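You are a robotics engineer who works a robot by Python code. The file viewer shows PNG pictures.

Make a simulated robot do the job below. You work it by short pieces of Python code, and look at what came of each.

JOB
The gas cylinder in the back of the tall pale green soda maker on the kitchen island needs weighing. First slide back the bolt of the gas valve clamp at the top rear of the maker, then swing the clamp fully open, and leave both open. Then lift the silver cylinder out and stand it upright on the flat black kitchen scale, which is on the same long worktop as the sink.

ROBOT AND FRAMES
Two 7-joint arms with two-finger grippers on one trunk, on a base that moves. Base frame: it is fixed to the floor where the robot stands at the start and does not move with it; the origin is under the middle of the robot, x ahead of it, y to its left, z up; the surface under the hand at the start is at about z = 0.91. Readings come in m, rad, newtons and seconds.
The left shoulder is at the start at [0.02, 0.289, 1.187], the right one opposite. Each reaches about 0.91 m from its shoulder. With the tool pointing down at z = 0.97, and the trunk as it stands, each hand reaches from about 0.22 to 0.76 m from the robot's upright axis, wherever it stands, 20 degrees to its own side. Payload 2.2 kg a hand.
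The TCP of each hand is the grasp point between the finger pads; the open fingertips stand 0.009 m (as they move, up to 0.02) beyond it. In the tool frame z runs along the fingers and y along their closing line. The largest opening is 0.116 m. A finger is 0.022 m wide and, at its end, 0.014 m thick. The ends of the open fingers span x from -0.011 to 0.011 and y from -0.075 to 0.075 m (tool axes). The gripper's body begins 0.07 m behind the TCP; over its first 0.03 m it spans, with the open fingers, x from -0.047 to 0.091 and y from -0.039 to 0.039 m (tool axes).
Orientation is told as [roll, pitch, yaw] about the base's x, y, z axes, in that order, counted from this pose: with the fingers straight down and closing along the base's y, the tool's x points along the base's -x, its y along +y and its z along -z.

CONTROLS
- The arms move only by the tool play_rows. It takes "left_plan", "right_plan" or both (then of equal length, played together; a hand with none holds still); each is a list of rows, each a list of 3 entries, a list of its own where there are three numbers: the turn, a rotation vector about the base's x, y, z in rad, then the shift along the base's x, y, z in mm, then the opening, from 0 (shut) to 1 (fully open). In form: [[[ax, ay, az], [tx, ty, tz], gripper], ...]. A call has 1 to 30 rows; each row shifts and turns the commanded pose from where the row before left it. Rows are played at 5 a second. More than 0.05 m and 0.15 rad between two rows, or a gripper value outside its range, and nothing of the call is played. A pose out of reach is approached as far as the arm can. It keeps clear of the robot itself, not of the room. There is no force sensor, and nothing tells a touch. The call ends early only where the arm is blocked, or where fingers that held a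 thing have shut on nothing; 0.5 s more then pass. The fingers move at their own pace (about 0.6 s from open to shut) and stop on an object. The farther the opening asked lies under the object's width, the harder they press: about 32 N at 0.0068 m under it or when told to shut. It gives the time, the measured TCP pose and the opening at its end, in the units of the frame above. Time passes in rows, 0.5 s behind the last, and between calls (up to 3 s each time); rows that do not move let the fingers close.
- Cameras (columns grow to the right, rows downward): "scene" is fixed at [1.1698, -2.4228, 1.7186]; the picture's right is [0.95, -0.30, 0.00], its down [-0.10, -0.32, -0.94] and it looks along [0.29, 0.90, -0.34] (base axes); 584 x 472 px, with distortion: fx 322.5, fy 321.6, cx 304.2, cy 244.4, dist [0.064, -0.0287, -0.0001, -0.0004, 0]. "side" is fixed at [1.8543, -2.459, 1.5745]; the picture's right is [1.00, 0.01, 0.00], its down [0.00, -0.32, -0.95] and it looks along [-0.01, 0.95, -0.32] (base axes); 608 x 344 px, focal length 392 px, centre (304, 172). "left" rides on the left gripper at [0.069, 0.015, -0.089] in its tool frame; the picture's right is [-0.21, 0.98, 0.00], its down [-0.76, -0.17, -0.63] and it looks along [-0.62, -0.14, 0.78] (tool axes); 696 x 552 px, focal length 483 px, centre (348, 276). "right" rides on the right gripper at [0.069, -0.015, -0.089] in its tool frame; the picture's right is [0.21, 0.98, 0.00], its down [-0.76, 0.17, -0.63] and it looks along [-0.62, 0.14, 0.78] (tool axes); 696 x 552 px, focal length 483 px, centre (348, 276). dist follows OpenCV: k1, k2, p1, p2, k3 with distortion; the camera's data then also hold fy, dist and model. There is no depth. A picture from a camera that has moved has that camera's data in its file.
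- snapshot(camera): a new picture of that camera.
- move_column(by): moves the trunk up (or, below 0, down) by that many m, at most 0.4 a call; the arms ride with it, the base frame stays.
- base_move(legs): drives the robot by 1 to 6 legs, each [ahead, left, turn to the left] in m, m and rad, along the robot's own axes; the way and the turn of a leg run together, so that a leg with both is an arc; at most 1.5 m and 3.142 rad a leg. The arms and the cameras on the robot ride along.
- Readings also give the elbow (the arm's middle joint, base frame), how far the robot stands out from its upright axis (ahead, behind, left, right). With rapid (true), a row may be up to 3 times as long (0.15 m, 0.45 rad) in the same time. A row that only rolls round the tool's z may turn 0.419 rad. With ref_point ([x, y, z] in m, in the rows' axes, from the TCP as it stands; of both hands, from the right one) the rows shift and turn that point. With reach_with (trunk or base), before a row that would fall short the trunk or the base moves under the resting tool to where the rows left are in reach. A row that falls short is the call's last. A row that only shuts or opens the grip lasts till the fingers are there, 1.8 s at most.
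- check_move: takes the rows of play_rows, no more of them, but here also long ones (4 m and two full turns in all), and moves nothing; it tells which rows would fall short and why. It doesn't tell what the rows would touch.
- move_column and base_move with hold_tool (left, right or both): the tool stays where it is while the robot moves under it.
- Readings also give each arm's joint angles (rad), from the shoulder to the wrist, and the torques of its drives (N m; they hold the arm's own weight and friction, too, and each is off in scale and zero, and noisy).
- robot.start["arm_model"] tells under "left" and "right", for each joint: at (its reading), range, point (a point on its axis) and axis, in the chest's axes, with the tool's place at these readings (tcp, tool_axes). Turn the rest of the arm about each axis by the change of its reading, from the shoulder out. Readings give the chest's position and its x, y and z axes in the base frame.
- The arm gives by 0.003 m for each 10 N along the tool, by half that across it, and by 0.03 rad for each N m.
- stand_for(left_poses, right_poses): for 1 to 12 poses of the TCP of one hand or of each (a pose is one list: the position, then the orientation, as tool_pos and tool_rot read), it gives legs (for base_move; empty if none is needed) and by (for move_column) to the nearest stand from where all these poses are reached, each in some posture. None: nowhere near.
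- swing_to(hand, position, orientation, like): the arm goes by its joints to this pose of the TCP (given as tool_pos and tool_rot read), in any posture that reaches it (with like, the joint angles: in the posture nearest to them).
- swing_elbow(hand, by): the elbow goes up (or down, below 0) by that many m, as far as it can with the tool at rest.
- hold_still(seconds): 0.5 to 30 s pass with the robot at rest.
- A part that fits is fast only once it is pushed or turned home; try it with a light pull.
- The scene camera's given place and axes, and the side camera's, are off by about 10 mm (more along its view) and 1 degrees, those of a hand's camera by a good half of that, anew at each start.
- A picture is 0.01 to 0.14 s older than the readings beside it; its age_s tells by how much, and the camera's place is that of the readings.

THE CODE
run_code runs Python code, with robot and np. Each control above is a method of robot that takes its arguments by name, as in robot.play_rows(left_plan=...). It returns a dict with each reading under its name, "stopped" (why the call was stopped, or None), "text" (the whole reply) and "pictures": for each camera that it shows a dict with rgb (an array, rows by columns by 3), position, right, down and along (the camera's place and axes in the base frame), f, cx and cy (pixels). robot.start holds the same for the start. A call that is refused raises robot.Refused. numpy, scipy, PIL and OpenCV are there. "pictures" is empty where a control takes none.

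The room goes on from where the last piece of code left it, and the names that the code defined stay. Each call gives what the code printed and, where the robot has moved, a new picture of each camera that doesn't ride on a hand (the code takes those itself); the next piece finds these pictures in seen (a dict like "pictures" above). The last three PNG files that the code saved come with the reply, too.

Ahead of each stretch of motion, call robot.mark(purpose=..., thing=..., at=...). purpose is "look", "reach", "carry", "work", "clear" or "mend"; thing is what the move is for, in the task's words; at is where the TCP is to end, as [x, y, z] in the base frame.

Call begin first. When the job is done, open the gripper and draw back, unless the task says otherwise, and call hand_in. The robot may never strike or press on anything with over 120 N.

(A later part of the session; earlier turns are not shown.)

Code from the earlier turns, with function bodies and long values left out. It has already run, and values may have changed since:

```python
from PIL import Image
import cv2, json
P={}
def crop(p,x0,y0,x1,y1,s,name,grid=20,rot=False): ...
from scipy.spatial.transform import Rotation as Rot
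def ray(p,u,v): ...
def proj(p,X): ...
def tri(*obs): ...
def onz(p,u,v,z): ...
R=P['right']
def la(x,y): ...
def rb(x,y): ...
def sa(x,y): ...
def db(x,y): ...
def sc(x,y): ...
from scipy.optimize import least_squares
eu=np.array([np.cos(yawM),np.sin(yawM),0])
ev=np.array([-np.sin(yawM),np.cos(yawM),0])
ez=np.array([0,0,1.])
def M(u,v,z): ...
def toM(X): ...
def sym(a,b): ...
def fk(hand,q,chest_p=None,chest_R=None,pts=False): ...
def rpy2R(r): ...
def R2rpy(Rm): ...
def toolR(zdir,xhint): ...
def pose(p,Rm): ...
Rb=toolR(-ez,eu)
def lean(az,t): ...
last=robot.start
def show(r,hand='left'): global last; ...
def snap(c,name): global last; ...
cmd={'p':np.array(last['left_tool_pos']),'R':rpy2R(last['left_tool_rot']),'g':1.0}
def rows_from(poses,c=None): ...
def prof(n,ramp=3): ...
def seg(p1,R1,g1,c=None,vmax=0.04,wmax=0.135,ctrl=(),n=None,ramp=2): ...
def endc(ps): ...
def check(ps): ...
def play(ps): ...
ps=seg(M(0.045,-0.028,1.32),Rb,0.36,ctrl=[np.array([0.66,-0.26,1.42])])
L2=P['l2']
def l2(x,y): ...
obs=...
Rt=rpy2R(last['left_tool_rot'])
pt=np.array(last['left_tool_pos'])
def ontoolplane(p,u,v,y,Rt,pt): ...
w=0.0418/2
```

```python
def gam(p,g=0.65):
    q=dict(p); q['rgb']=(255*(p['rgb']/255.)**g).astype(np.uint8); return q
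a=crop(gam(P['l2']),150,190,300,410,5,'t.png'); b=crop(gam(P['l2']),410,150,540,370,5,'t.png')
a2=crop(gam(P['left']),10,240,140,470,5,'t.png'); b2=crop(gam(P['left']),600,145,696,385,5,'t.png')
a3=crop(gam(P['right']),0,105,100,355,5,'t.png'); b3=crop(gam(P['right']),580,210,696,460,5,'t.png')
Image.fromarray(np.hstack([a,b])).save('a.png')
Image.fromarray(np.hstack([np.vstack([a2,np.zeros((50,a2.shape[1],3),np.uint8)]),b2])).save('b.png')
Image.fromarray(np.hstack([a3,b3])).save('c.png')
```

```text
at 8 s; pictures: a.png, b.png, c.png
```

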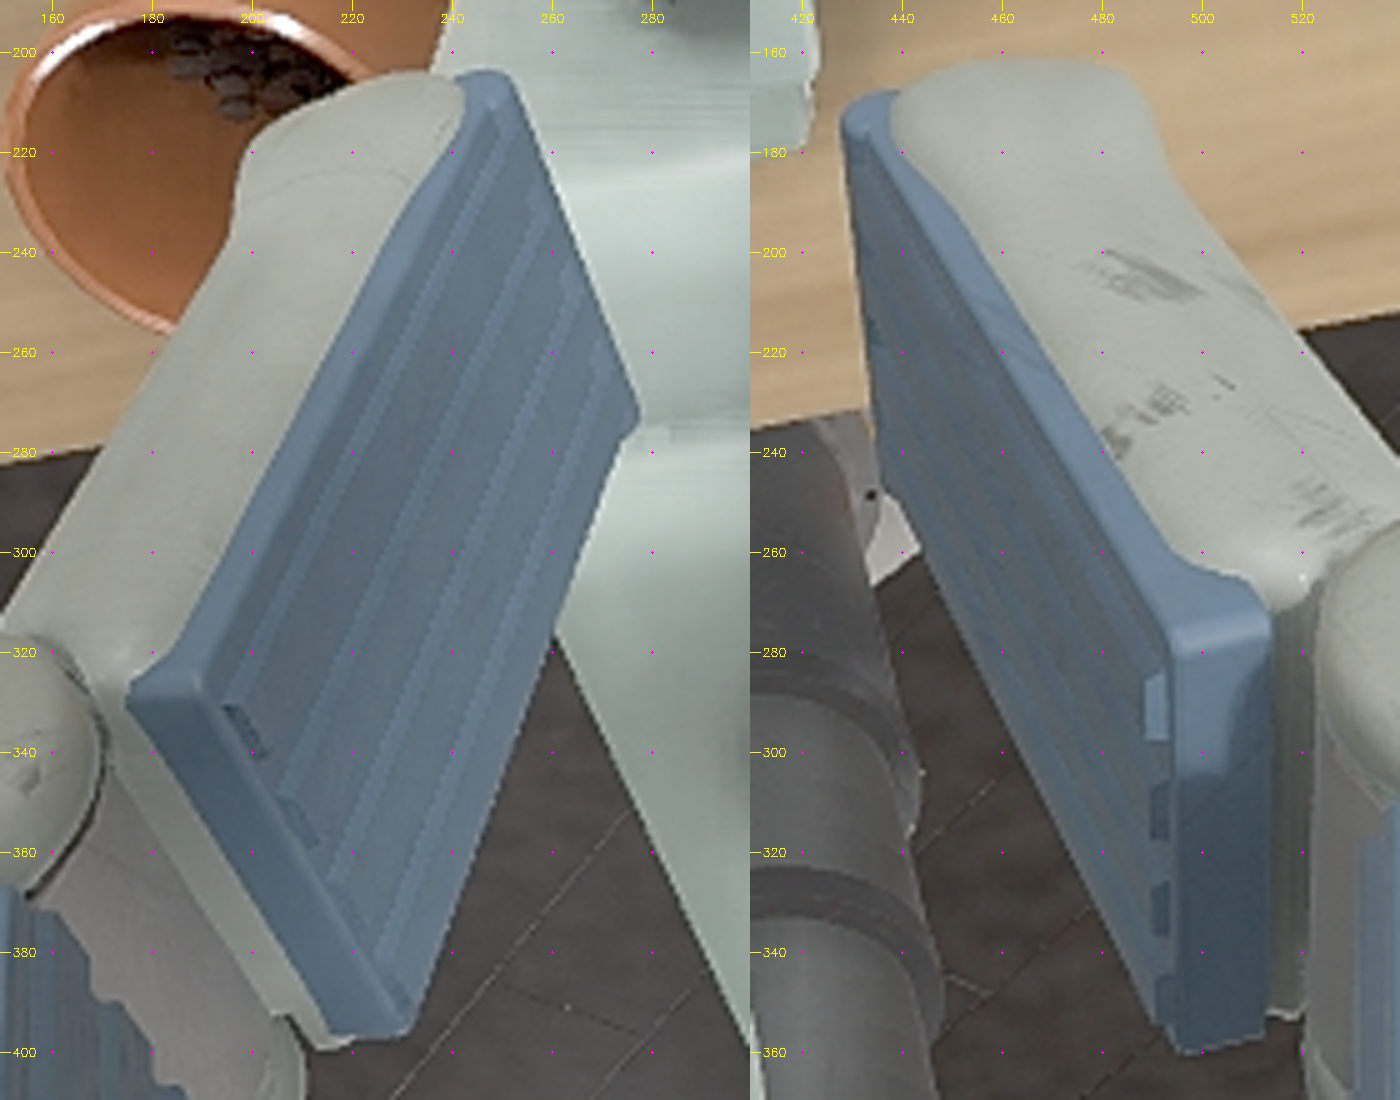

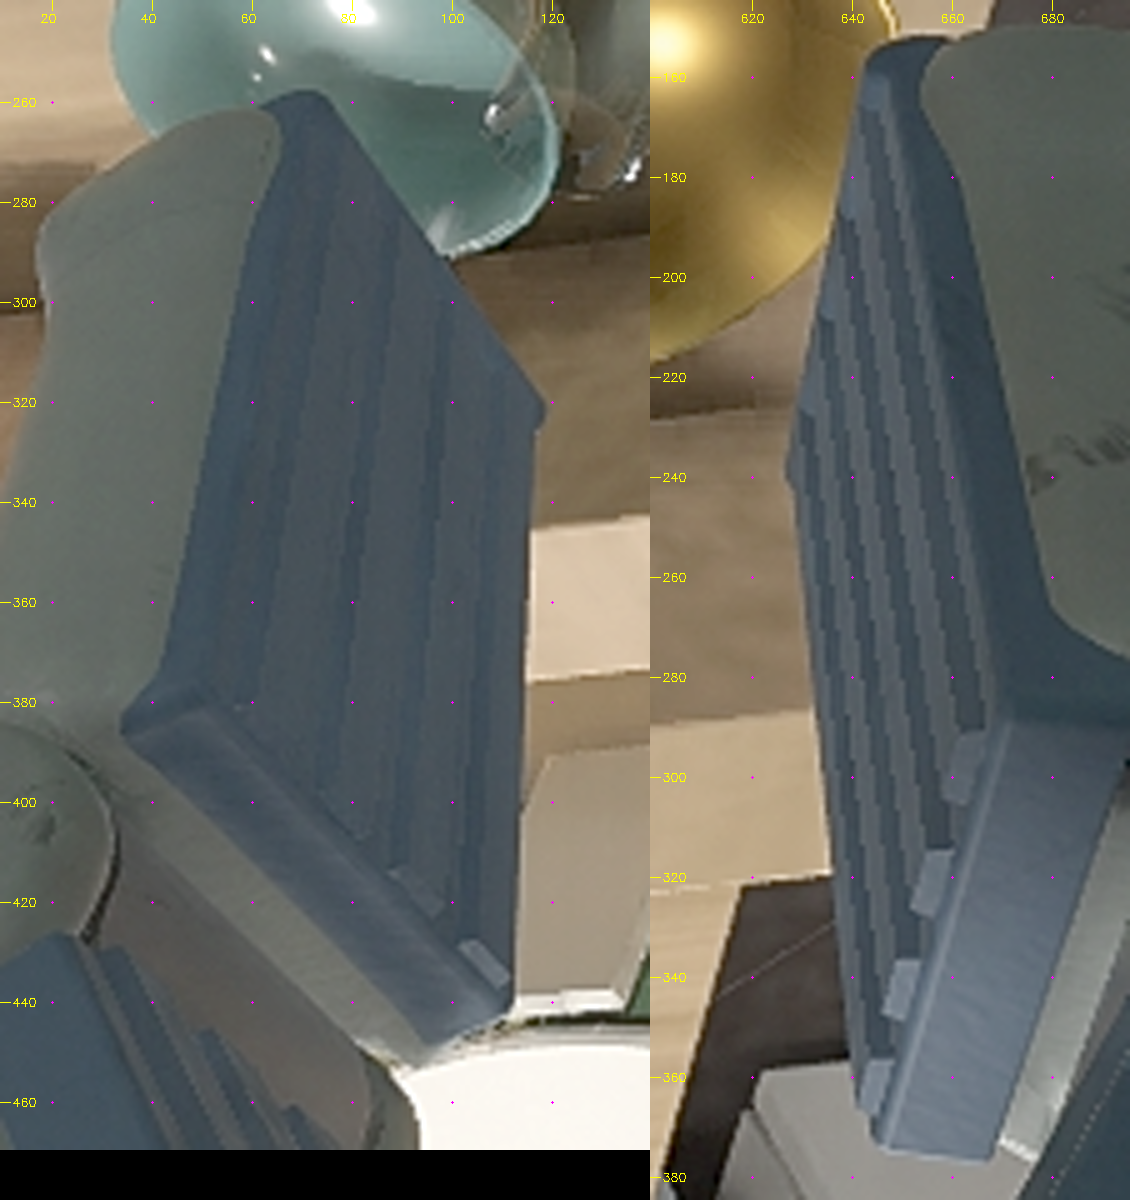

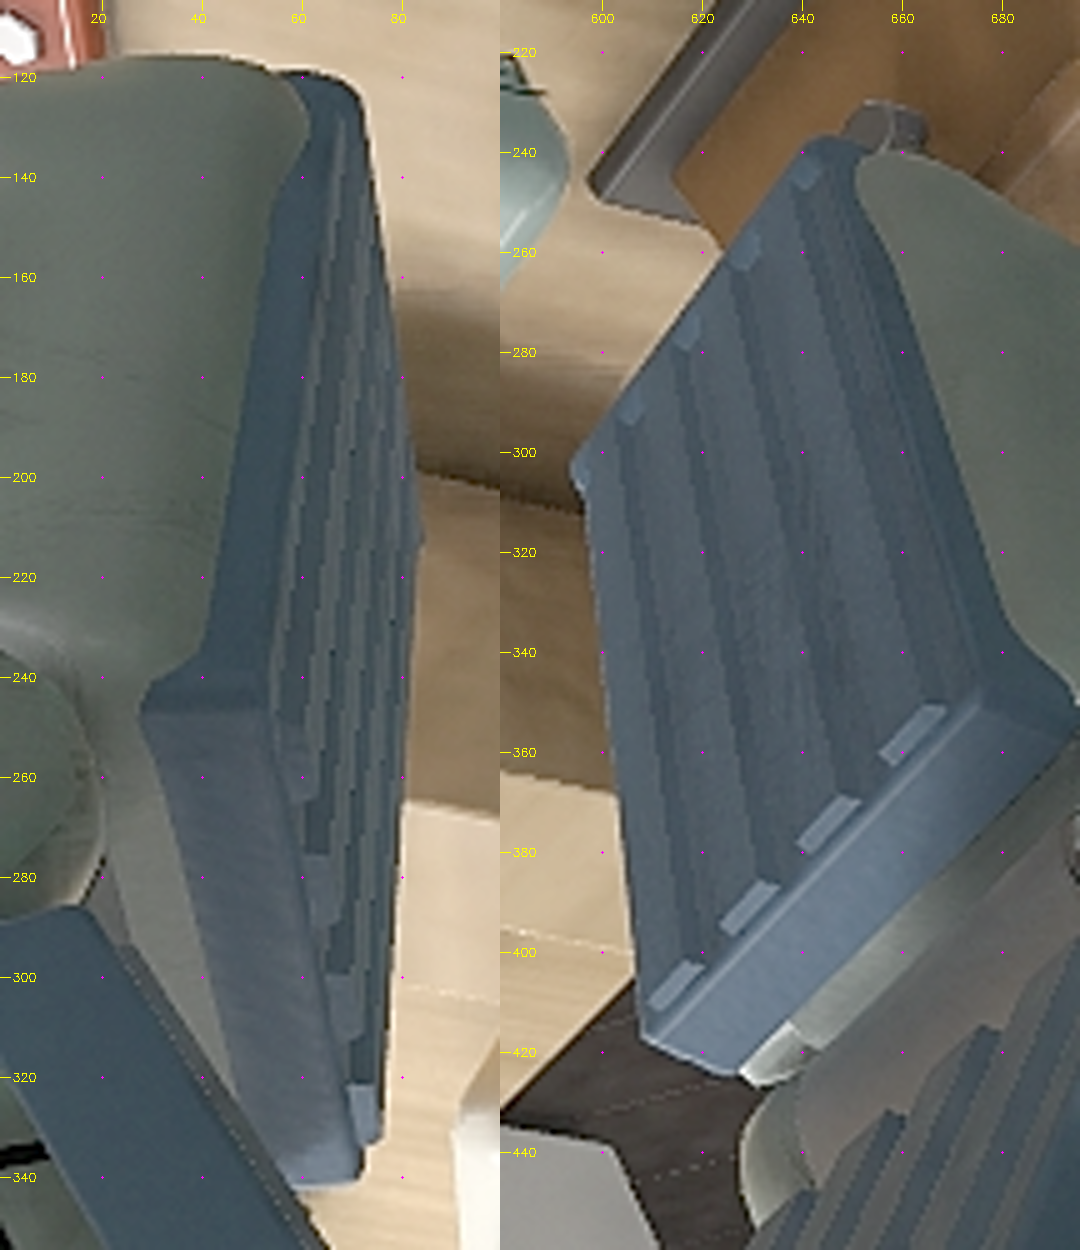

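```python
NOM={'left':(np.array([0.069,0.015,-0.089]),None),'right':(np.array([0.069,-0.015,-0.089]),None)}
def camR(p):
    A=np.c_[p['right'],p['down'],p['along']]; U,_,Vt=np.linalg.svd(A); return U@Vt
for h,p,rr in (('left',P['left'],robot.start),('right',P['right'],robot.start),('left',P['l2'],last)):
    Rt=rpy2R(rr[h+'_tool_rot']); print(h,Rt.T@(p['position']-rr[h+'_tool_pos']),'\n',Rt.T@camR(p))
CT={}
for h in ('left','right'):
    s=1 if h=='left' else -1
    A=np.array([[-0.2146*s,-0.7569,-0.6173],[0.9767,-0.1663*s,-0.1357*s],[0,-0.632,0.775]]); U,_,Vt=np.linalg.svd(A)
    CT[h]=(NOM[h][0],U@Vt)
def corr(p,h,x,dp=np.zeros(6)):
    c,Rc=CT[h]; Rt=camR(p)@Rc.T; pt=p['position']-Rt@c
    Rt=Rot.from_rotvec(dp[3:]).as_matrix()@Rt; pt=pt+dp[:3]
    Rn=Rt@Rot.from_rotvec(x[3:]).as_matrix()@Rc
    q=dict(p); q.update(position=pt+Rt@(c+x[:3]),right=Rn[:,0],down=Rn[:,1],along=Rn[:,2],Rt=Rt,pt=pt); return q
def toolcam(h,x):
    c,Rc=CT[h]; Rn=Rot.from_rotvec(x[3:]).as_matrix()@Rc
    return dict(position=c+x[:3],right=Rn[:,0],down=Rn[:,1],along=Rn[:,2],f=482.6,cx=348.,cy=276.)
def cp(x0,y0,off,*pts): return [np.array([x0+(x-off)/5-.5,y0+y/5-.5]) for x,y in pts]
# order: tip +x, tip -x, rear +x, rear -x
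pads=[('left',.0418,-1,cp(150,190,0,(507,75),(641,415),(203,695),(410,1033))),
('left',.0418,1,cp(410,150,750,(842,120),(880,480),(1172,645),(1178,1053))),
('left',.1142,-1,cp(10,240,0,(320,92),(548,408),(203,700),(513,1010))),
('left',.1142,1,cp(600,145,650,(866,58),(785,478),(1005,718),(872,1145))),
('right',.1142,-1,cp(0,105,0,(360,92),(424,540),(272,708),(364,1184))),
('right',.1142,1,cp(580,210,500,(808,138),(569,470),(985,695),(642,1040)))]
PICS={'left':'left','right':'right','l2':'left'}
def nm(o): return [k for k in P if P[k] is o[0]][0]
OBS={k:[(nm(o),o[1],o[2]) for o in v] for k,v in obs.items() if k!='bottle2 top'}
OBS['tip far -y']=[('left',*la(682,906)[1:]),('right',*rb(292,1042)[1:])]
OBS['tip far +y']=[('left',*la(850,885)[1:]),('right',*rb(462,1070)[1:])]
OBS['disc']=[('left',257.5,115.5),('right',464.5,116.5)]
OBS['crank']=[('left',487,177),('l2',17,199)]
def BA(verbose=True):
    names=list(OBS); pn=list(PICS)
    X0=[tri(*[(P[n],u,v) for n,u,v in OBS[k]])[0] for k in names]
    x0=np.r_[np.zeros(12),[0.0105,0.0105,0.0005,0.001,0.04,0.018],np.zeros(6*len(pn)),np.ravel(X0)]
    def un(x):
        ex={'left':x[:6],'right':x[6:12]}; g=x[12:18]; dp=x[18:18+6*len(pn)].reshape(-1,6); X=x[18+6*len(pn):].reshape(-1,3)
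        return ex,g,dp,X,{n:corr(P[n],PICS[n],ex[PICS[n]],dp[i]) for i,n in enumerate(pn)}
    def f(x):
        ex,g,dp,X,cams=un(x); res=[]
        for h,w,s,uv in pads:
            tc=toolcam(h,ex[h]); zt=0.009 if w>.11 else g[5]
            for Q,q in zip(([g[0],s*(w/2+g[2]),zt],[-g[0],s*(w/2+g[2]),zt],[g[1],s*(w/2+g[3]),zt-g[4]],[-g[1],s*(w/2+g[3]),zt-g[4]]),uv): res+=list((proj(tc,Q)-q)/1.5)
        for k,Xk in zip(names,X):
            for n,u,v in OBS[k]: res+=list((proj(cams[n],Xk)-[u,v])/1.0)
        for h in ex: res+=list(ex[h][:3]/.004)+list(ex[h][3:]/.008)
        res+=list((dp[:,:3]/.001).ravel())+list((dp[:,3:]/.002).ravel())
        res+=[(g[0]-.0105)/.001,(g[2]-.0003)/.0007,(g[3]-.001)/.001]
        return np.array(res)
    s=least_squares(f,x0,loss='soft_l1',x_scale=0.001)
    ex,g,dp,X,cams=un(s.x)
    if verbose:
        print(ex,g,'\n',dp); print('pad res',(s.fun[:8*len(pads)]*1.5).round(1))
        for k,Xk in zip(names,X): print(k,toM(Xk),[(proj(cams[n],Xk)-[u,v]).round(1).tolist() for n,u,v in OBS[k]])
    return ex,cams,dict(zip(names,X))
EX,CAM,PT=BA()
```

```text
left [ 0.0699  0.0142 -0.0873] 
 [[-0.2156 -0.7573 -0.6165]
 [ 0.9765 -0.1656 -0.1381]
 [ 0.0025 -0.6318  0.7752]]
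right [ 0.0684 -0.0168 -0.0881] 
 [[ 0.2135 -0.7571 -0.6174]
 [ 0.9769  0.165   0.1355]
 [-0.0007 -0.6321  0.7749]]
left [ 0.0683  0.0141 -0.0893] 
 [[-0.2117 -0.7575 -0.6175]
 [ 0.9773 -0.1631 -0.135 ]
 [ 0.0015 -0.6321  0.7749]]
{'left': array([ 0.004 , -0.0002, -0.001 , -0.0021, -0.0165, -0.0134]), 'right': array([-0.0033, -0.0051, -0.0043, -0.0019, -0.009 , -0.0028])} [ 0.0118  0.0114  0.0125 -0.0009  0.0404  0.0181] 
 [[ 0.0005  0.001  -0.0003  0.0001  0.0001  0.0031]
 [-0.0001 -0.0002  0.0001 -0.0004  0.0002 -0.0004]
 [-0.0004 -0.0005  0.0003  0.0009 -0.0002 -0.0003]]
pad res [-37.2  10.2 -33.8   8.5  46.2 -11.7  39.7  -9.6  41.5  -5.8  37.5  -2.  -54.1   6.9 -46.8   2.6   1.    0.2   0.9  -0.1  -1.   -1.5  -2.3  -0.5  -0.9   0.7
  -1.7   0.9   0.8  -0.5   1.2   0.7   1.8   1.    2.1   1.2  -2.5  -0.7  -0.8  -0.3   0.1   0.4  -0.8  -0.7  -0.4   0.5   2.   -0.8]
knob top [ 0.0174 -0.0254  1.2403] [[0.5, 0.1], [0.5, -0.0], [0.4, -0.1]]
lever end -y [ 0.0615 -0.0108  1.2072] [[-0.6, 0.2], [-1.7, -0.4], [-0.6, 0.2]]
lever end +y [0.0615 0.0163 1.2066] [[0.5, 0.0], [-0.2, 0.1], [0.1, 0.0]]
gaz [-0.0661  0.002   1.2513] [[-0.0, 0.3], [0.7, -0.1], [0.2, -0.2]]
bracket far -y [ 0.0219 -0.0549  1.2062] [[1.5, -0.1], [-0.9, 0.1], [0.1, 0.2]]
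bracket near -y [ 0.0027 -0.0551  1.2072] [[-0.2, -0.3], [-0.0, 0.3], [-0.1, -0.0]]
bolt end far [0.0216 0.0105 1.2156] [[0.7, -0.3], [0.3, 0.6], [0.5, -0.1]]
tip far -y [ 0.0867 -0.0129  1.2073] [[0.0, 0.2], [0.0, -0.2]]
tip far +y [0.0856 0.0194 1.2071] [[0.0, 0.3], [0.0, -0.3]]
disc [-0.0949  0.0011  0.9318] [[0.0, 0.1], [0.0, -0.1]]
crank [-0.0383  0.2694  1.062 ] [[-1.8, -0.8], [-0.9, 0.1]]
at 8 s; pictures: none, as the robot has not moved
```

```python
def BA(verbose=True):
    names=list(OBS); pn=list(PICS); ws=sorted({p[1] for p in pads}); ng=3+3*len(ws)
    X0=[tri(*[(P[n],u,v) for n,u,v in OBS[k]])[0] for k in names]
    x0=np.r_[np.zeros(12),[0.0105,0.0105,0.04],np.ravel([[w/2,0.012,0] for w in ws]),np.zeros(6*len(pn)),np.ravel(X0)]
    def un(x):
        ex={'left':x[:6],'right':x[6:12]}; g=x[12:12+ng]; dp=x[12+ng:12+ng+6*len(pn)].reshape(-1,6); X=x[12+ng+6*len(pn):].reshape(-1,3)
        return ex,g,dp,X,{n:corr(P[n],PICS[n],ex[PICS[n]],dp[i]) for i,n in enumerate(pn)}
    def f(x):
        ex,g,dp,X,cams=un(x); res=[]
        for h,w,s,uv in pads:
            tc=toolcam(h,ex[h]); yt,zt,a=g[3+3*ws.index(w):6+3*ws.index(w)]; yr=yt-g[2]*np.sin(a); zr=zt-g[2]*np.cos(a)
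            for Q,q in zip(([g[0],s*yt,zt],[-g[0],s*yt,zt],[g[1],s*yr,zr],[-g[1],s*yr,zr]),uv): res+=list((proj(tc,Q)-q)/1.5)
        for k,Xk in zip(names,X):
            for n,u,v in OBS[k]: res+=list((proj(cams[n],Xk)-[u,v])/1.0)
        for h in ex: res+=list(ex[h][:3]/.004)+list(ex[h][3:]/.008)
        res+=list((dp[:,:3]/.001).ravel())+list((dp[:,3:]/.002).ravel())
        res+=[(g[0]-.0108)/.0007,(g[-3]-.061)/.002,(g[-2]-.009)/.001]
        return np.array(res)
    s=least_squares(f,x0,loss='soft_l1',x_scale=0.001)
    ex,g,dp,X,cams=un(s.x)
    if verbose:
        print(ex,'\n',ws,g,'\n',dp); print('pad res',(s.fun[:8*len(pads)]*1.5).round(1))
        for k,Xk in zip(names,X): print(k,toM(Xk),[(proj(cams[n],Xk)-[u,v]).round(1).tolist() for n,u,v in OBS[k]])
    return ex,cams,dict(zip(names,X))
EX,CAM,PT=BA()
C2=CAM['l2']
for n,q,z in [('hinge end +v',l2(478,952),1.207),('hinge end -v',l2(735,903),1.207),('brass near -v',l2(740,558),1.197),('brass near +v',l2(325,650),1.197),('brass far -v',l2(642,150),1.197),
  ('tip near -v',l2(617,235),1.205),('tip near +v',l2(210,330),1.205),('bolt -v end',l2(922,730),1.2155),('bolt +v far',l2(467,822),1.2155),('bolt +v near',l2(495,914),1.2155),('knobL',l2(805,930),1.24),('knobR',l2(952,930),1.24),('pocket near',l2(880,205),.98)]:
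    print(n,toM(onz(C2,*q[1:],z)))
print(toM(C2['pt']))
```

```text
{'left': array([-0.0013, -0.0013,  0.0038, -0.0039, -0.0064, -0.0132]), 'right': array([-0.0083, -0.0038,  0.0008, -0.0021,  0.0013, -0.0037])} 
 [0.0418, 0.1142] [ 0.011   0.0106  0.0409  0.0219  0.0185 -0.1424  0.0658  0.0088  0.3373] 
 [[ 0.0003  0.0004 -0.0002 -0.0003  0.0001  0.0018]
 [-0.0002  0.0002  0.0002  0.0001  0.0001  0.0001]
 [-0.0001 -0.0008  0.      0.0007 -0.0002 -0.0005]]
pad res [ 0.8  0.8 -0.   0.2 -0.1 -1.5 -1.  -0.4  0.  -0.9  0.6  0.9 -0.3  1.4 -0.1 -0.1  0.5  0.2 -0.1 -0.1  0.6 -1.1 -1.3  0.8  0.4 -0.4 -0.  -0.3 -0.8 -0.5  0.5
  1.5  0.2  0.1  0.1  0.1 -0.4 -0.7  0.3  0.6  0.1  0.3 -0.  -0.8 -1.7  0.4  1.3 -0. ]
knob top [ 0.015  -0.0249  1.236 ] [[0.3, 0.1], [0.8, -0.0], [0.4, -0.1]]
lever end -y [ 0.0587 -0.0105  1.2025] [[-0.6, 0.2], [-1.5, -0.4], [-0.6, 0.2]]
lever end +y [0.0588 0.0164 1.2019] [[0.7, 0.0], [0.1, 0.2], [0.3, 0.0]]
gaz [-0.0667  0.002   1.2469] [[-0.2, 0.3], [0.5, -0.1], [0.1, -0.2]]
bracket far -y [ 0.0196 -0.0543  1.2019] [[1.3, -0.0], [-0.9, 0.1], [0.1, 0.2]]
bracket near -y [ 0.0007 -0.0544  1.2029] [[-0.3, -0.2], [-0.0, 0.2], [-0.1, -0.0]]
bolt end far [0.0193 0.0105 1.2112] [[0.6, -0.3], [0.5, 0.6], [0.5, -0.1]]
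tip far -y [ 0.0836 -0.0126  1.2023] [[0.0, 0.2], [0.0, -0.2]]
tip far +y [0.0825 0.0194 1.2022] [[0.0, 0.3], [0.0, -0.2]]
disc [-0.0983  0.0014  0.9306] [[0.0, 0.1], [0.0, -0.1]]
crank [-0.0389  0.2679  1.0568] [[-1.5, -0.7], [-0.8, 0.0]]
hinge end +v [0.0044 0.0148 1.207 ]
hinge end -v [ 0.0044 -0.0098  1.207 ]
brass near -v [ 0.032  -0.0165  1.197 ]
brass near +v [0.0315 0.0219 1.197 ]
brass far -v [ 0.0655 -0.0164  1.197 ]
tip near -v [ 0.0617 -0.0139  1.205 ]
tip near +v [0.0615 0.0196 1.205 ]
bolt -v end [ 0.0215 -0.0302  1.2155]
bolt +v far [0.0212 0.0097 1.2155]
bolt +v near [0.0122 0.0099 1.2155]
knobL [ 0.0184 -0.0196  1.24  ]
knobR [ 0.0161 -0.0308  1.24  ]
pocket near [ 0.0041 -0.0281  0.98  ]
[ 0.0411 -0.0264  1.3214]
at 8 s; pictures: none, as the robot has not moved
```

```python
tgt=M(0.018,-0.0255,1.240)
robot.mark(purpose='reach',thing='bolt of the gas valve clamp',at=tgt.tolist())
ps=seg(tgt,Rb,0.27,ctrl=[M(0.018,-0.0255,1.29)],vmax=0.02)
r=play(ps)
p=snap('left','l3')
crop(seen['side'],80,60,160,140,10,'b.png',grid=10)
```

```text
t 9.4 stopped: None
  left_tool_pos [0.713, -0.0626, 1.2408]
  left_tool_rot [0.0, -0.001, 3.082]
  left_gripper_width 0.0308
  left_joint angles [2.848, 1.187, 0.71, 1.649, -1.152, -1.908, -1.859]
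  left_joint torques [12.35, -21.67, 12.41, -3.69, -0.1, 0.15, -0.06]
  left_elbow [0.608, 0.2354, 1.33]
  robot x, y, heading [0.037, -0.0216, -1.004]
  stands out [0.523, 0.302, 0.696, 0.397]
  chest position [0.0469, -0.0237, 1.1857]
  M [ 0.0144 -0.0233  1.2408]
  err mm [-3.4385  2.4335  0.8   ] rot [0.0001 0.001  0.0004]
at 9 s; pictures: scene, side, l3.png, b.png
```

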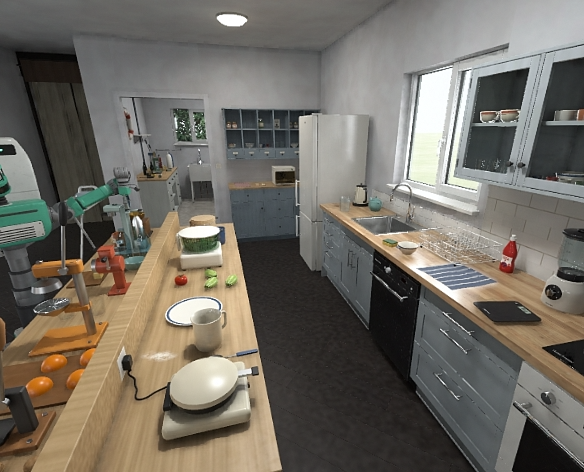

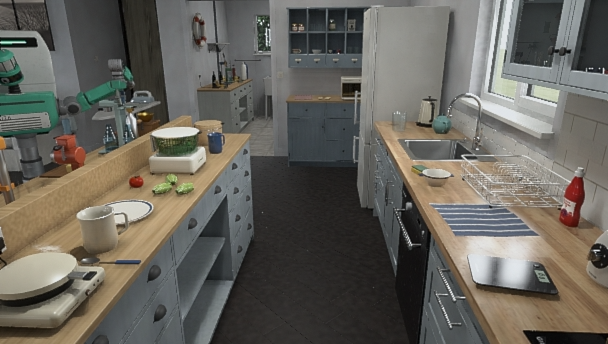

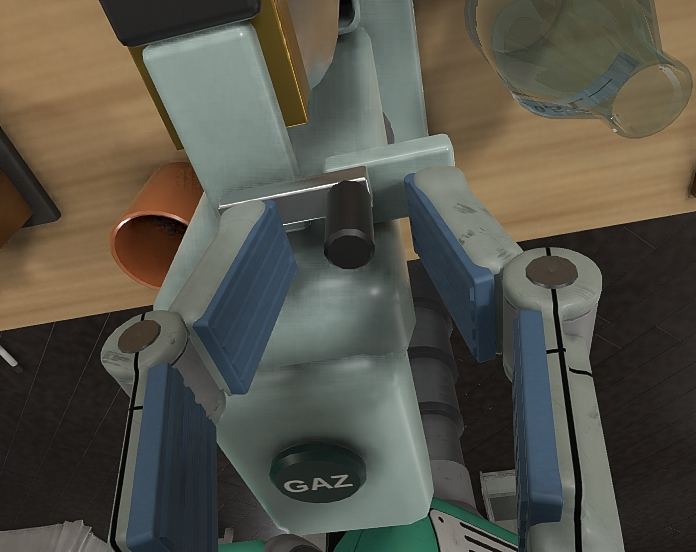

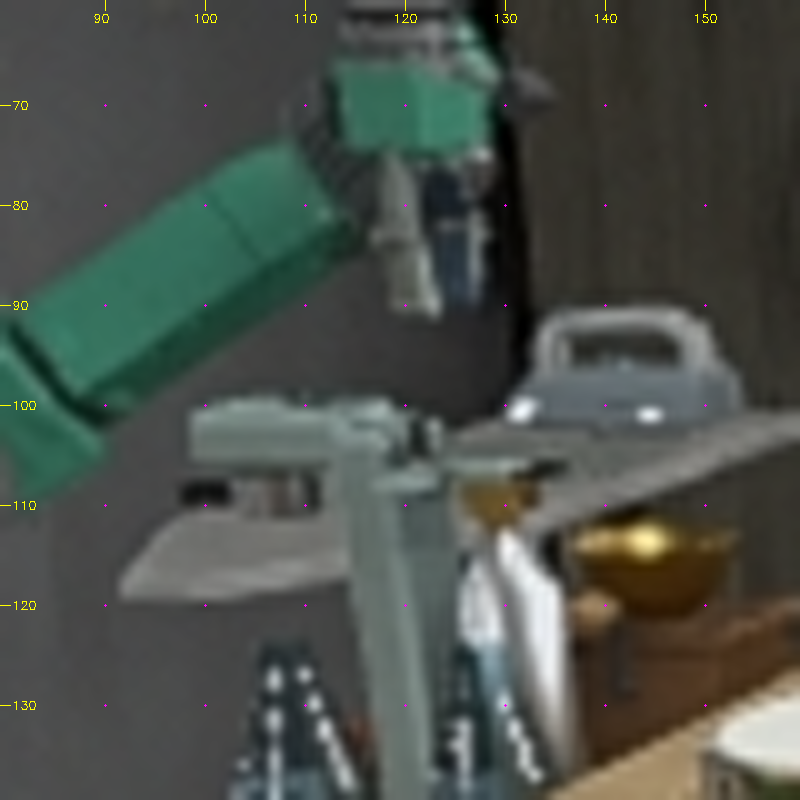

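```python
cmd['p']=cmd['p']+np.array([-0.0033,0.0021,0.0009])
PICS['l3']='left'
for k,(u,v) in {'knob top':(348.5,251),'lever end -y':(253,27),'lever end +y':(143,52),'gaz':(318.5,482),'bracket far -y':(452,144),'bolt end far':(219,208)}.items(): OBS[k].append(('l3',u,v))
OBS['brass near -v']=[('l2',*l2(740,558)[1:]),('l3',308,123)]
OBS['brass near +v']=[('l2',*l2(325,650)[1:]),('l3',177,149)]
OBS['bolt -v end']=[('l2',*l2(922,730)[1:]),('l3',367,177)]
EX,CAM,PT=BA()
c=CAM['l3']; print('knob in tool',c['Rt'].T@(PT['knob top']-c['pt']),'bolt',c['Rt'].T@(PT['bolt end far']-c['pt']),toM(c['pt']),toM(cmd['p']))
crop(P['l3'],120,0,480,300,3,'a.png')
```

```text
{'left': array([-0.0016, -0.0014,  0.004 , -0.004 , -0.0057, -0.0134]), 'right': array([-0.0085, -0.0038,  0.001 , -0.0021,  0.0017, -0.0037])} 
 [0.0418, 0.1142] [ 0.011   0.0106  0.0409  0.0218  0.0185 -0.1421  0.0656  0.0088  0.3375] 
 [[ 0.0004  0.0005 -0.0002 -0.0003  0.      0.0018]
 [-0.0002  0.0002  0.0002  0.0002  0.0002  0.0002]
 [ 0.0001 -0.0008 -0.      0.0005 -0.0003 -0.0008]
 [-0.0002 -0.      0.0001  0.0003 -0.0001  0.0004]]
pad res [ 0.8  0.8 -0.   0.2 -0.1 -1.5 -1.1 -0.4  0.  -0.9  0.6  0.9 -0.3  1.4 -0.1 -0.1  0.5  0.1 -0.2 -0.1  0.5 -1.1 -1.3  0.8  0.4 -0.4 -0.  -0.2 -0.8 -0.5  0.5
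  1.5  0.2  0.   0.   0.1 -0.4 -0.6  0.3  0.6  0.1  0.2 -0.  -0.8 -1.7  0.4  1.3  0. ]
knob top [ 0.0152 -0.0246  1.2355] [[0.5, 0.1], [1.0, 0.0], [-0.4, -0.3], [0.6, 0.1]]
lever end -y [ 0.0587 -0.0108  1.2019] [[-1.0, 0.0], [-1.9, -0.6], [0.4, 0.1], [-0.7, 0.0]]
lever end +y [0.0588 0.0166 1.2017] [[0.7, 0.1], [0.1, 0.2], [0.0, 0.4], [0.2, -0.2]]
gaz [-0.0666  0.0022  1.2465] [[-0.0, 0.3], [0.5, -0.1], [-0.2, -0.2], [0.3, 0.0]]
bracket far -y [ 0.0199 -0.0544  1.2013] [[1.2, -0.0], [-1.2, 0.0], [0.2, -0.4], [-0.1, 0.4]]
bracket near -y [ 0.0008 -0.0544  1.2026] [[-0.4, -0.2], [-0.1, 0.2], [-0.2, -0.0]]
bolt end far [0.0192 0.0107 1.2111] [[0.6, -0.1], [0.6, 0.8], [0.2, 0.5], [0.2, -0.4]]
tip far -y [ 0.0837 -0.0125  1.2019] [[0.0, 0.2], [0.0, -0.2]]
tip far +y [0.0826 0.0195 1.2018] [[0.0, 0.3], [0.0, -0.3]]
disc [-0.0984  0.0015  0.9303] [[0.0, 0.1], [0.0, -0.1]]
crank [-0.0388  0.2681  1.0561] [[-1.5, -0.7], [-0.8, 0.0]]
brass near -v [ 0.0302 -0.0161  1.1919] [[0.2, 0.5], [-0.1, -0.3]]
brass near +v [0.031  0.0226 1.1941] [[-0.2, -0.7], [0.1, 0.4]]
bolt -v end [ 0.0162 -0.03    1.2037] [[0.9, -0.0], [-0.4, 0.0]]
knob in tool [0.0022 0.0009 0.0047] bolt [ 0.0063 -0.0344  0.0291] [ 0.013  -0.0237  1.2403] [ 0.0146 -0.0236  1.2409]
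at 9 s; pictures: a.png
```

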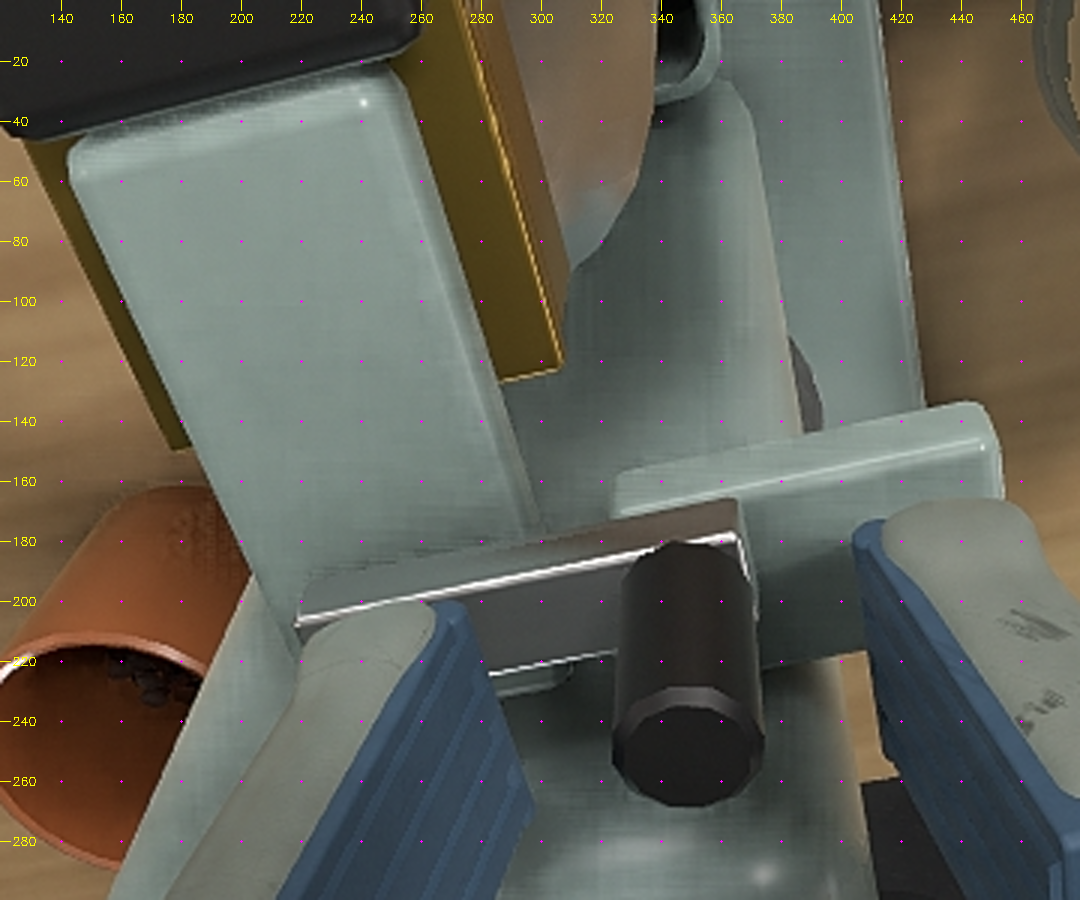

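```python
p0=cmd['p']+0.001*eu-0.001*ev
tgt=p0-0.026*ev
robot.mark(purpose='work',thing='bolt of the gas valve clamp',at=tgt.tolist())
ps=[(p0,Rb,0.2),(p0,Rb,0.0)]
ps+=seg(tgt,Rb,0.0,c=endc(ps),vmax=0.006)
r=play(ps)
p=snap('left','l4')
```

```text
t 11.6 stopped: None
  left_tool_pos [0.7131, -0.0911, 1.2415]
  left_tool_rot [-0.001, -0.004, 3.08]
  left_gripper_width 0.011
  left_joint angles [2.784, 1.114, 0.716, 1.6, -1.114, -1.85, -1.864]
  left_joint torques [14.31, -20.63, 13.19, -4.32, -0.46, 0.45, -0.03]
  left_elbow [0.6095, 0.2153, 1.3473]
  robot x, y, heading [0.0369, -0.0216, -1.004]
  stands out [0.523, 0.302, 0.685, 0.397]
  chest position [0.0449, -0.0231, 1.1863]
  M [ 0.0162 -0.0517  1.2415]
  err mm [ 0.5823 -1.1552  0.6   ] rot [ 0.0012  0.0039 -0.0016]
at 12 s; pictures: scene, side, l4.png
```

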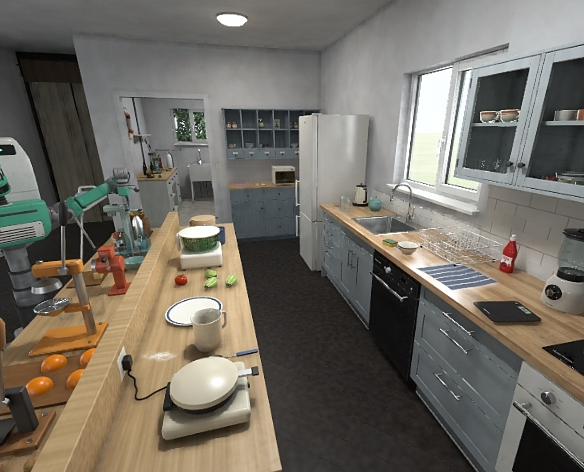

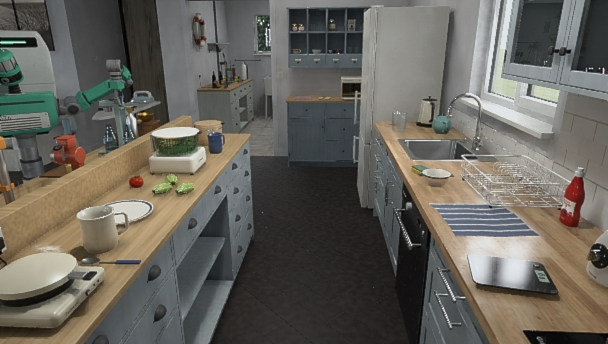

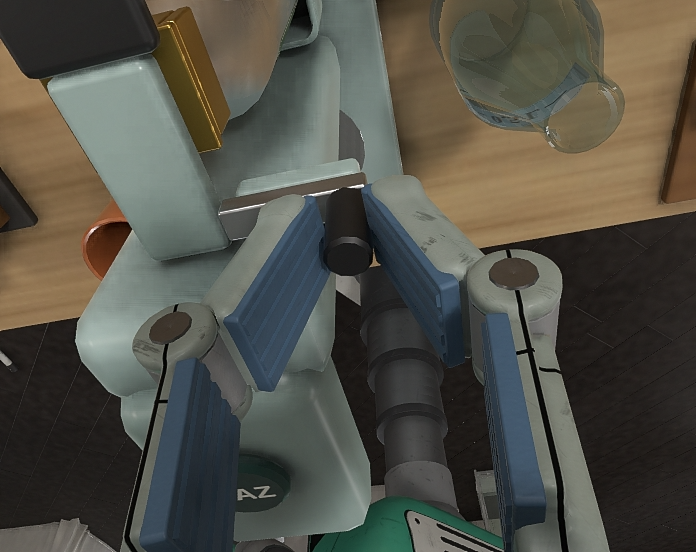

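```python
def cam(n): return corr(P[n],'left',EX['left'])
c=cam('l4')
for k in ['lever end -y','lever end +y','bracket far -y','brass near -v','gaz']: print(k,proj(c,PT[k]))
print('bolt end',toM(onz(c,220,214,1.211)))
print('hinge',toM(onz(c,153,260,1.2015)),toM(onz(c,227,247,1.2015)))
crop(gam(P['l4'],.8),0,0,400,300,3,'a.png')
```

```text
lever end -y [151.848   62.4972]
lever end +y [51.606  85.1413]
bracket far -y [356.3225 168.6972]
brass near -v [222.6067 147.2032]
gaz [244.9097 487.8848]
bolt end [ 0.019  -0.0149  1.211 ]
hinge [0.0014 0.0172 1.2015] [ 0.0014 -0.0084  1.2015]
at 12 s; pictures: a.png
```

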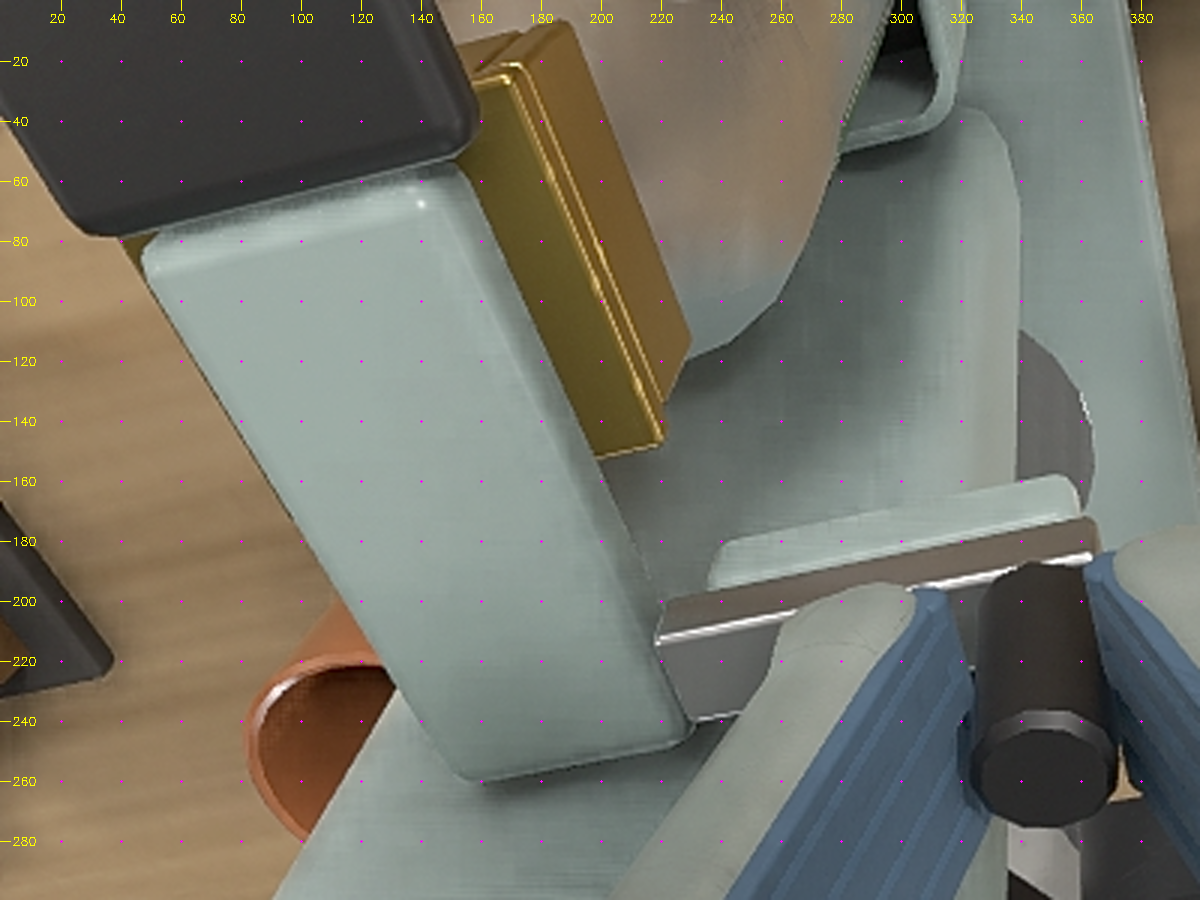

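```python
tgt=cmd['p']-0.004*ev
robot.mark(purpose='work',thing='bolt of the gas valve clamp',at=tgt.tolist())
r=play(seg(tgt,Rb,0.0,n=2))
p=snap('left','l5')
def shift(a,b,box):
    x0,y0,x1,y1=box; A=cv2.cvtColor(P[a]['rgb'],cv2.COLOR_RGB2GRAY);B=cv2.cvtColor(P[b]['rgb'],cv2.COLOR_RGB2GRAY)
    m=cv2.matchTemplate(B,A[y0:y1,x0:x1],cv2.TM_CCOEFF_NORMED); _,mx,_,loc=cv2.minMaxLoc(m); return loc[0]-x0,loc[1]-y0,round(mx,2)
print('lever',shift('l4','l5',(40,30,170,110)),'pred if fixed',proj(cam('l5'),PT['lever end -y'])-proj(cam('l4'),PT['lever end -y']))
print('bottle',shift('l4','l5',(540,70,630,160)),'pred',proj(cam('l5'),M(.03,-.14,1.12))-proj(cam('l4'),M(.03,-.14,1.12)))
print('knob',shift('l4','l5',(325,220,370,280)))
```

```text
t 12.3 stopped: None
  left_tool_pos [0.7129, -0.0942, 1.2415]
  left_tool_rot [-0.001, -0.004, 3.08]
  left_gripper_width 0.011
  left_joint angles [2.777, 1.105, 0.717, 1.595, -1.11, -1.843, -1.864]
  left_joint torques [13.24, -22.58, 13.6, -4.45, -0.1, 0.99, 0.02]
  left_elbow [0.6084, 0.2126, 1.349]
  robot x, y, heading [0.037, -0.0216, -1.004]
  stands out [0.523, 0.302, 0.683, 0.397]
  chest position [0.0449, -0.0227, 1.1863]
  M [ 0.0162 -0.0548  1.2415]
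  err mm [ 0.6222 -0.2624  0.6   ] rot [ 0.0012  0.0039 -0.0016]
lever (-11, 3, 0.99) pred if fixed [-14.0016   5.0561]
bottle (-7, 2, 0.92) pred [-9.4766  3.9562]
knob (0, 0, 0.97)
at 12 s; pictures: scene, side, l5.png
```

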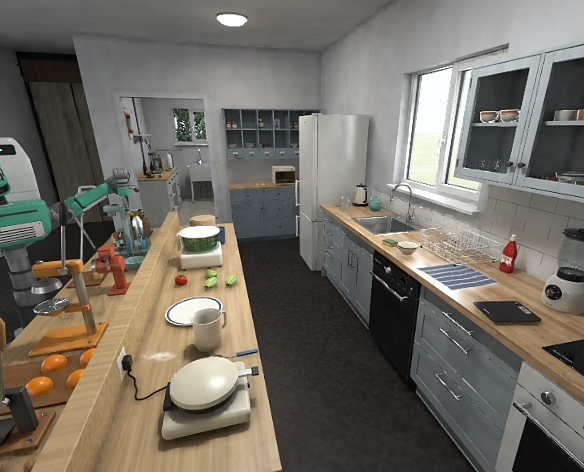

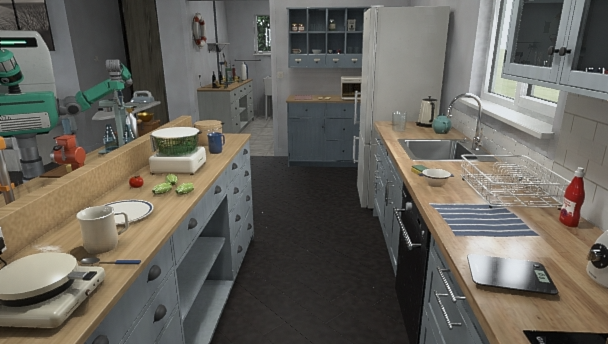

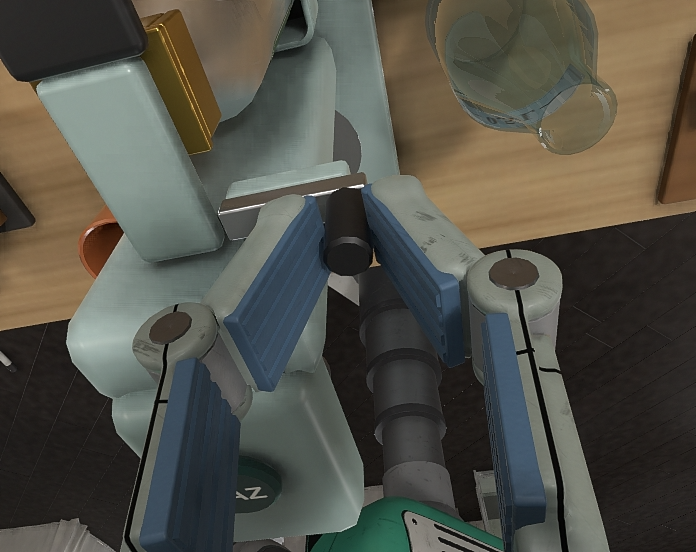

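```python
tgt=cmd['p']-0.003*ev
robot.mark(purpose='work',thing='bolt of the gas valve clamp',at=tgt.tolist())
r=play(seg(tgt,Rb,0.0,n=1))
p=snap('left','l6')
print('lever',shift('l5','l6',(40,30,170,110)),'pred if fixed',proj(cam('l6'),PT['lever end -y'])-proj(cam('l5'),PT['lever end -y']))
print('bottle',shift('l5','l6',(540,70,630,160)),'pred',proj(cam('l6'),M(.03,-.14,1.12))-proj(cam('l5'),M(.03,-.14,1.12)))
print('knob',shift('l5','l6',(325,220,370,280)))
```

```text
t 12.9 stopped: None
  left_tool_pos [0.7136, -0.0935, 1.2417]
  left_tool_rot [-0.003, -0.006, 3.08]
  left_gripper_width 0.011
  left_joint angles [2.768, 1.096, 0.717, 1.59, -1.107, -1.841, -1.864]
  left_joint torques [13.06, -23.2, 14.32, -4.67, -0.23, 2.14, 0.06]
  left_elbow [0.6103, 0.2097, 1.3518]
  robot x, y, heading [0.037, -0.0215, -1.004]
  stands out [0.521, 0.302, 0.683, 0.396]
  chest position [0.0459, -0.0213, 1.1855]
  M [ 0.0169 -0.0541  1.2417]
  err mm [1.502  3.4322 0.8   ] rot [ 0.0034  0.0058 -0.0016]
lever (0, 0, 1.0) pred if fixed [-3.5023 -3.4168]
bottle (0, 0, 0.98) pred [ 0.1702 -2.1255]
knob (0, 0, 1.0)
at 13 s; pictures: scene, side, l6.png
```

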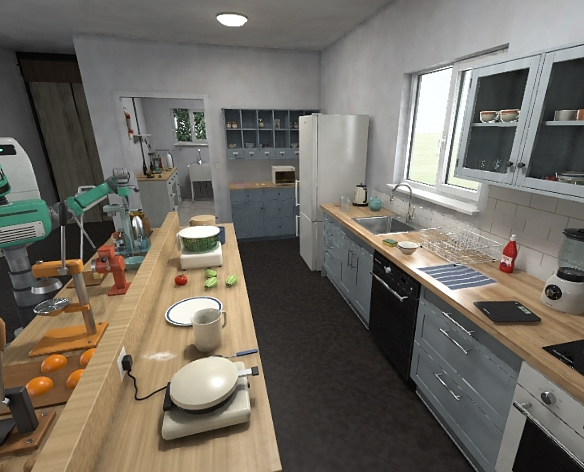

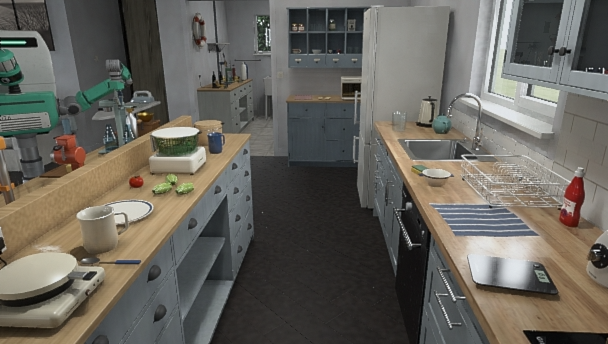

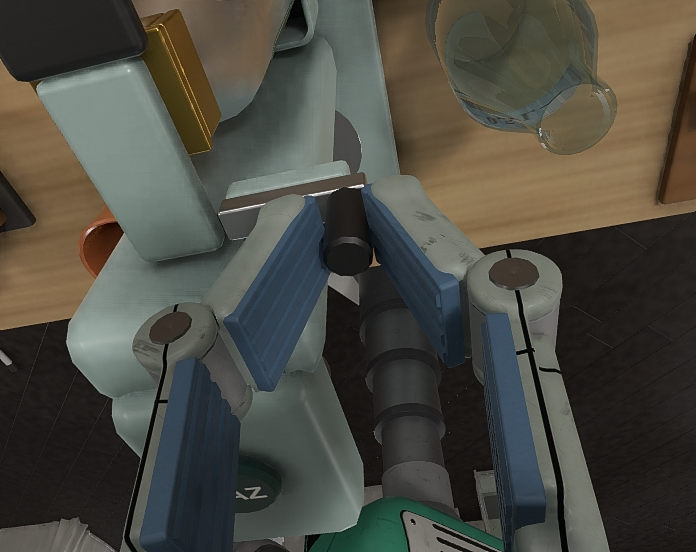

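```python
VC=0.0033
H=M(0.002,VC,1.198)
def leanR(t): return Rot.from_rotvec(ev*t).as_matrix()@Rb
for t0 in (0.35,0.45,0.55,0.65):
    Rg=leanR(t0); G=M(0.076,VC,1.197); pg=G-Rg[:,2]*0.013
    p0=cmd['p']+0.003*ev
    ps=[(p0,Rb,0.25)]
    ps+=seg(pg-Rg[:,2]*0.04,Rg,0.5,c=endc(ps),ctrl=[p0+0.06*ez,p0+0.06*ez+0.04*eu+0.03*ev],vmax=0.025)
    ps+=seg(pg,Rg,0.5,c=endc(ps))
    for a in np.arange(1,7)*0.27:
        Q=Rot.from_rotvec(-ev*a).as_matrix(); ps.append((H+Q@(pg-H),Q@Rg,0.2))
    print(t0,Rg[:,2]); check(ps)
```

```text
0.35 [-0.3423  0.0206 -0.9394]
17 rows: left hand would fall short: row 17 (row 17: joint 1, 6 at its end (1 is at the shoulder); short by 0.007 m and 0.07 rad; another posture of the arm reaches the last pose; with reach_with the robot looks for a place from which the rows are in reach)
0.45 [-0.4342  0.0261 -0.9004]
17 rows: left hand would fall short: row 17 (row 17: joint 1, 6 at its end (1 is at the shoulder); short by 0.005 m and 0.052 rad; another posture of the arm reaches the last pose; with reach_with the robot looks for a place from which the rows are in reach)
0.55 [-0.5217  0.0313 -0.8525]
17 rows: left hand would fall short: row 8, 9, 17 (row 8: joint 6 at its end (1 is at the shoulder); short by 0.008 m and 0.035 rad; another posture of the arm reaches the last pose; with reach_with the robot looks for a place from which the rows are in reach)
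0.65 [-0.6041  0.0363 -0.7961]
16 rows: left hand would fall short: row 7, 8, 9, 10, 15, 16 (row 7: joint 6 at its end (1 is at the shoulder); short by 0.01 m and 0.052 rad; another posture of the arm reaches the last pose; with reach_with the robot looks for a place from which the rows are in reach)
at 13 s; pictures: scene, side
```

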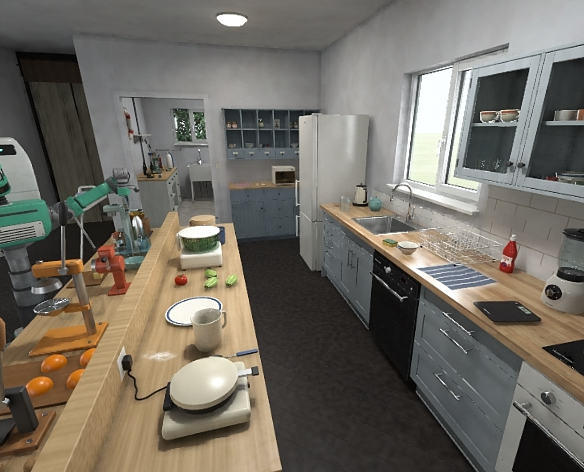

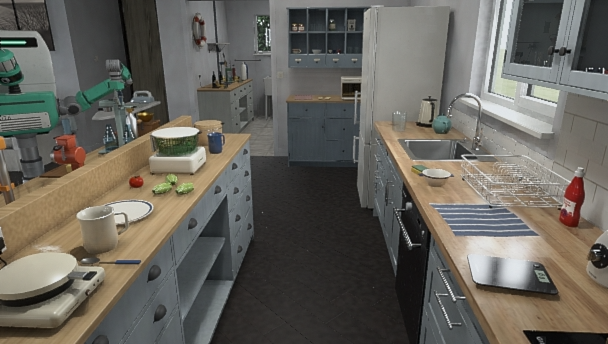

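```python
t0=0.45
Rg=leanR(t0); G=M(0.076,VC,1.197); pg=G-Rg[:,2]*0.013
p0=cmd['p']+0.003*ev
robot.mark(purpose='clear',thing='bolt of the gas valve clamp',at=p0.tolist())
r=play([(p0,Rb,0.25)])
ps=seg(pg-Rg[:,2]*0.035,Rg,0.5,ctrl=[p0+0.06*ez,p0+0.05*ez+0.05*eu+0.04*ev],vmax=0.022)
for q in ps: print(toM(q[0]),toM(q[0]+q[1][:,2]*.019),round(q[2],2))
robot.mark(purpose='reach',thing='gas valve clamp',at=pg.tolist())
r=play(ps)
p=snap('left','l7')
```

```text
t 14.0 stopped: None
  left_tool_pos [0.7137, -0.0952, 1.2407]
  left_tool_rot [0.008, -0.002, 3.08]
  left_gripper_width 0.0282
  left_joint angles [2.78, 1.107, 0.717, 1.599, -1.114, -1.838, -1.864]
  left_joint torques [14.11, -20.41, 12.69, -3.76, -0.02, 0.07, -0.04]
  left_elbow [0.609, 0.2133, 1.3475]
  robot x, y, heading [0.037, -0.0217, -1.004]
  stands out [0.524, 0.302, 0.684, 0.397]
  chest position [0.0475, -0.0239, 1.1862]
  M [ 0.0171 -0.0558  1.2407]
  err mm [ 1.4222 -1.2624 -0.2   ] rot [-0.0079  0.0025 -0.0016]
[ 0.0159 -0.0544  1.2485] [ 0.0154 -0.0544  1.2295] 0.26
[ 0.0187 -0.0521  1.2633] [ 0.0174 -0.0521  1.2444] 0.29
[ 0.0283 -0.0446  1.2777] [ 0.0258 -0.0446  1.2588] 0.32
[ 0.0429 -0.0336  1.2822] [ 0.0392 -0.0336  1.2635] 0.36
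[ 0.0579 -0.0225  1.2783] [ 0.0531 -0.0225  1.2599] 0.39
[ 0.0718 -0.0128  1.2695] [ 0.0658 -0.0128  1.2515] 0.43
[ 0.0841 -0.0045  1.2576] [ 0.0771 -0.0045  1.2399] 0.46
[0.0929 0.001  1.2463] [0.085 0.001 1.229] 0.49
[0.0969 0.0033 1.2402] [0.0886 0.0033 1.2231] 0.5
t 16.1 stopped: None
  left_tool_pos [0.7986, -0.0396, 1.2404]
  left_tool_rot [0.005, -0.456, 3.079]
  left_gripper_width 0.0552
  left_joint angles [2.627, 0.826, 0.15, 0.899, -0.527, -2.007, -2.522]
  left_joint torques [17.56, -22.87, 8.54, -6.0, 0.23, -0.3, 0.03]
  left_elbow [0.6005, 0.1309, 1.3888]
  robot x, y, heading [0.0369, -0.0216, -1.004]
  stands out [0.535, 0.301, 0.761, 0.397]
  chest position [0.048, -0.0239, 1.186]
  M [0.0985 0.0048 1.2404]
  err mm [1.6981 1.4152 0.1785] rot [-0.0041  0.0063 -0.0004]
at 16 s; pictures: scene, side, l7.png
```

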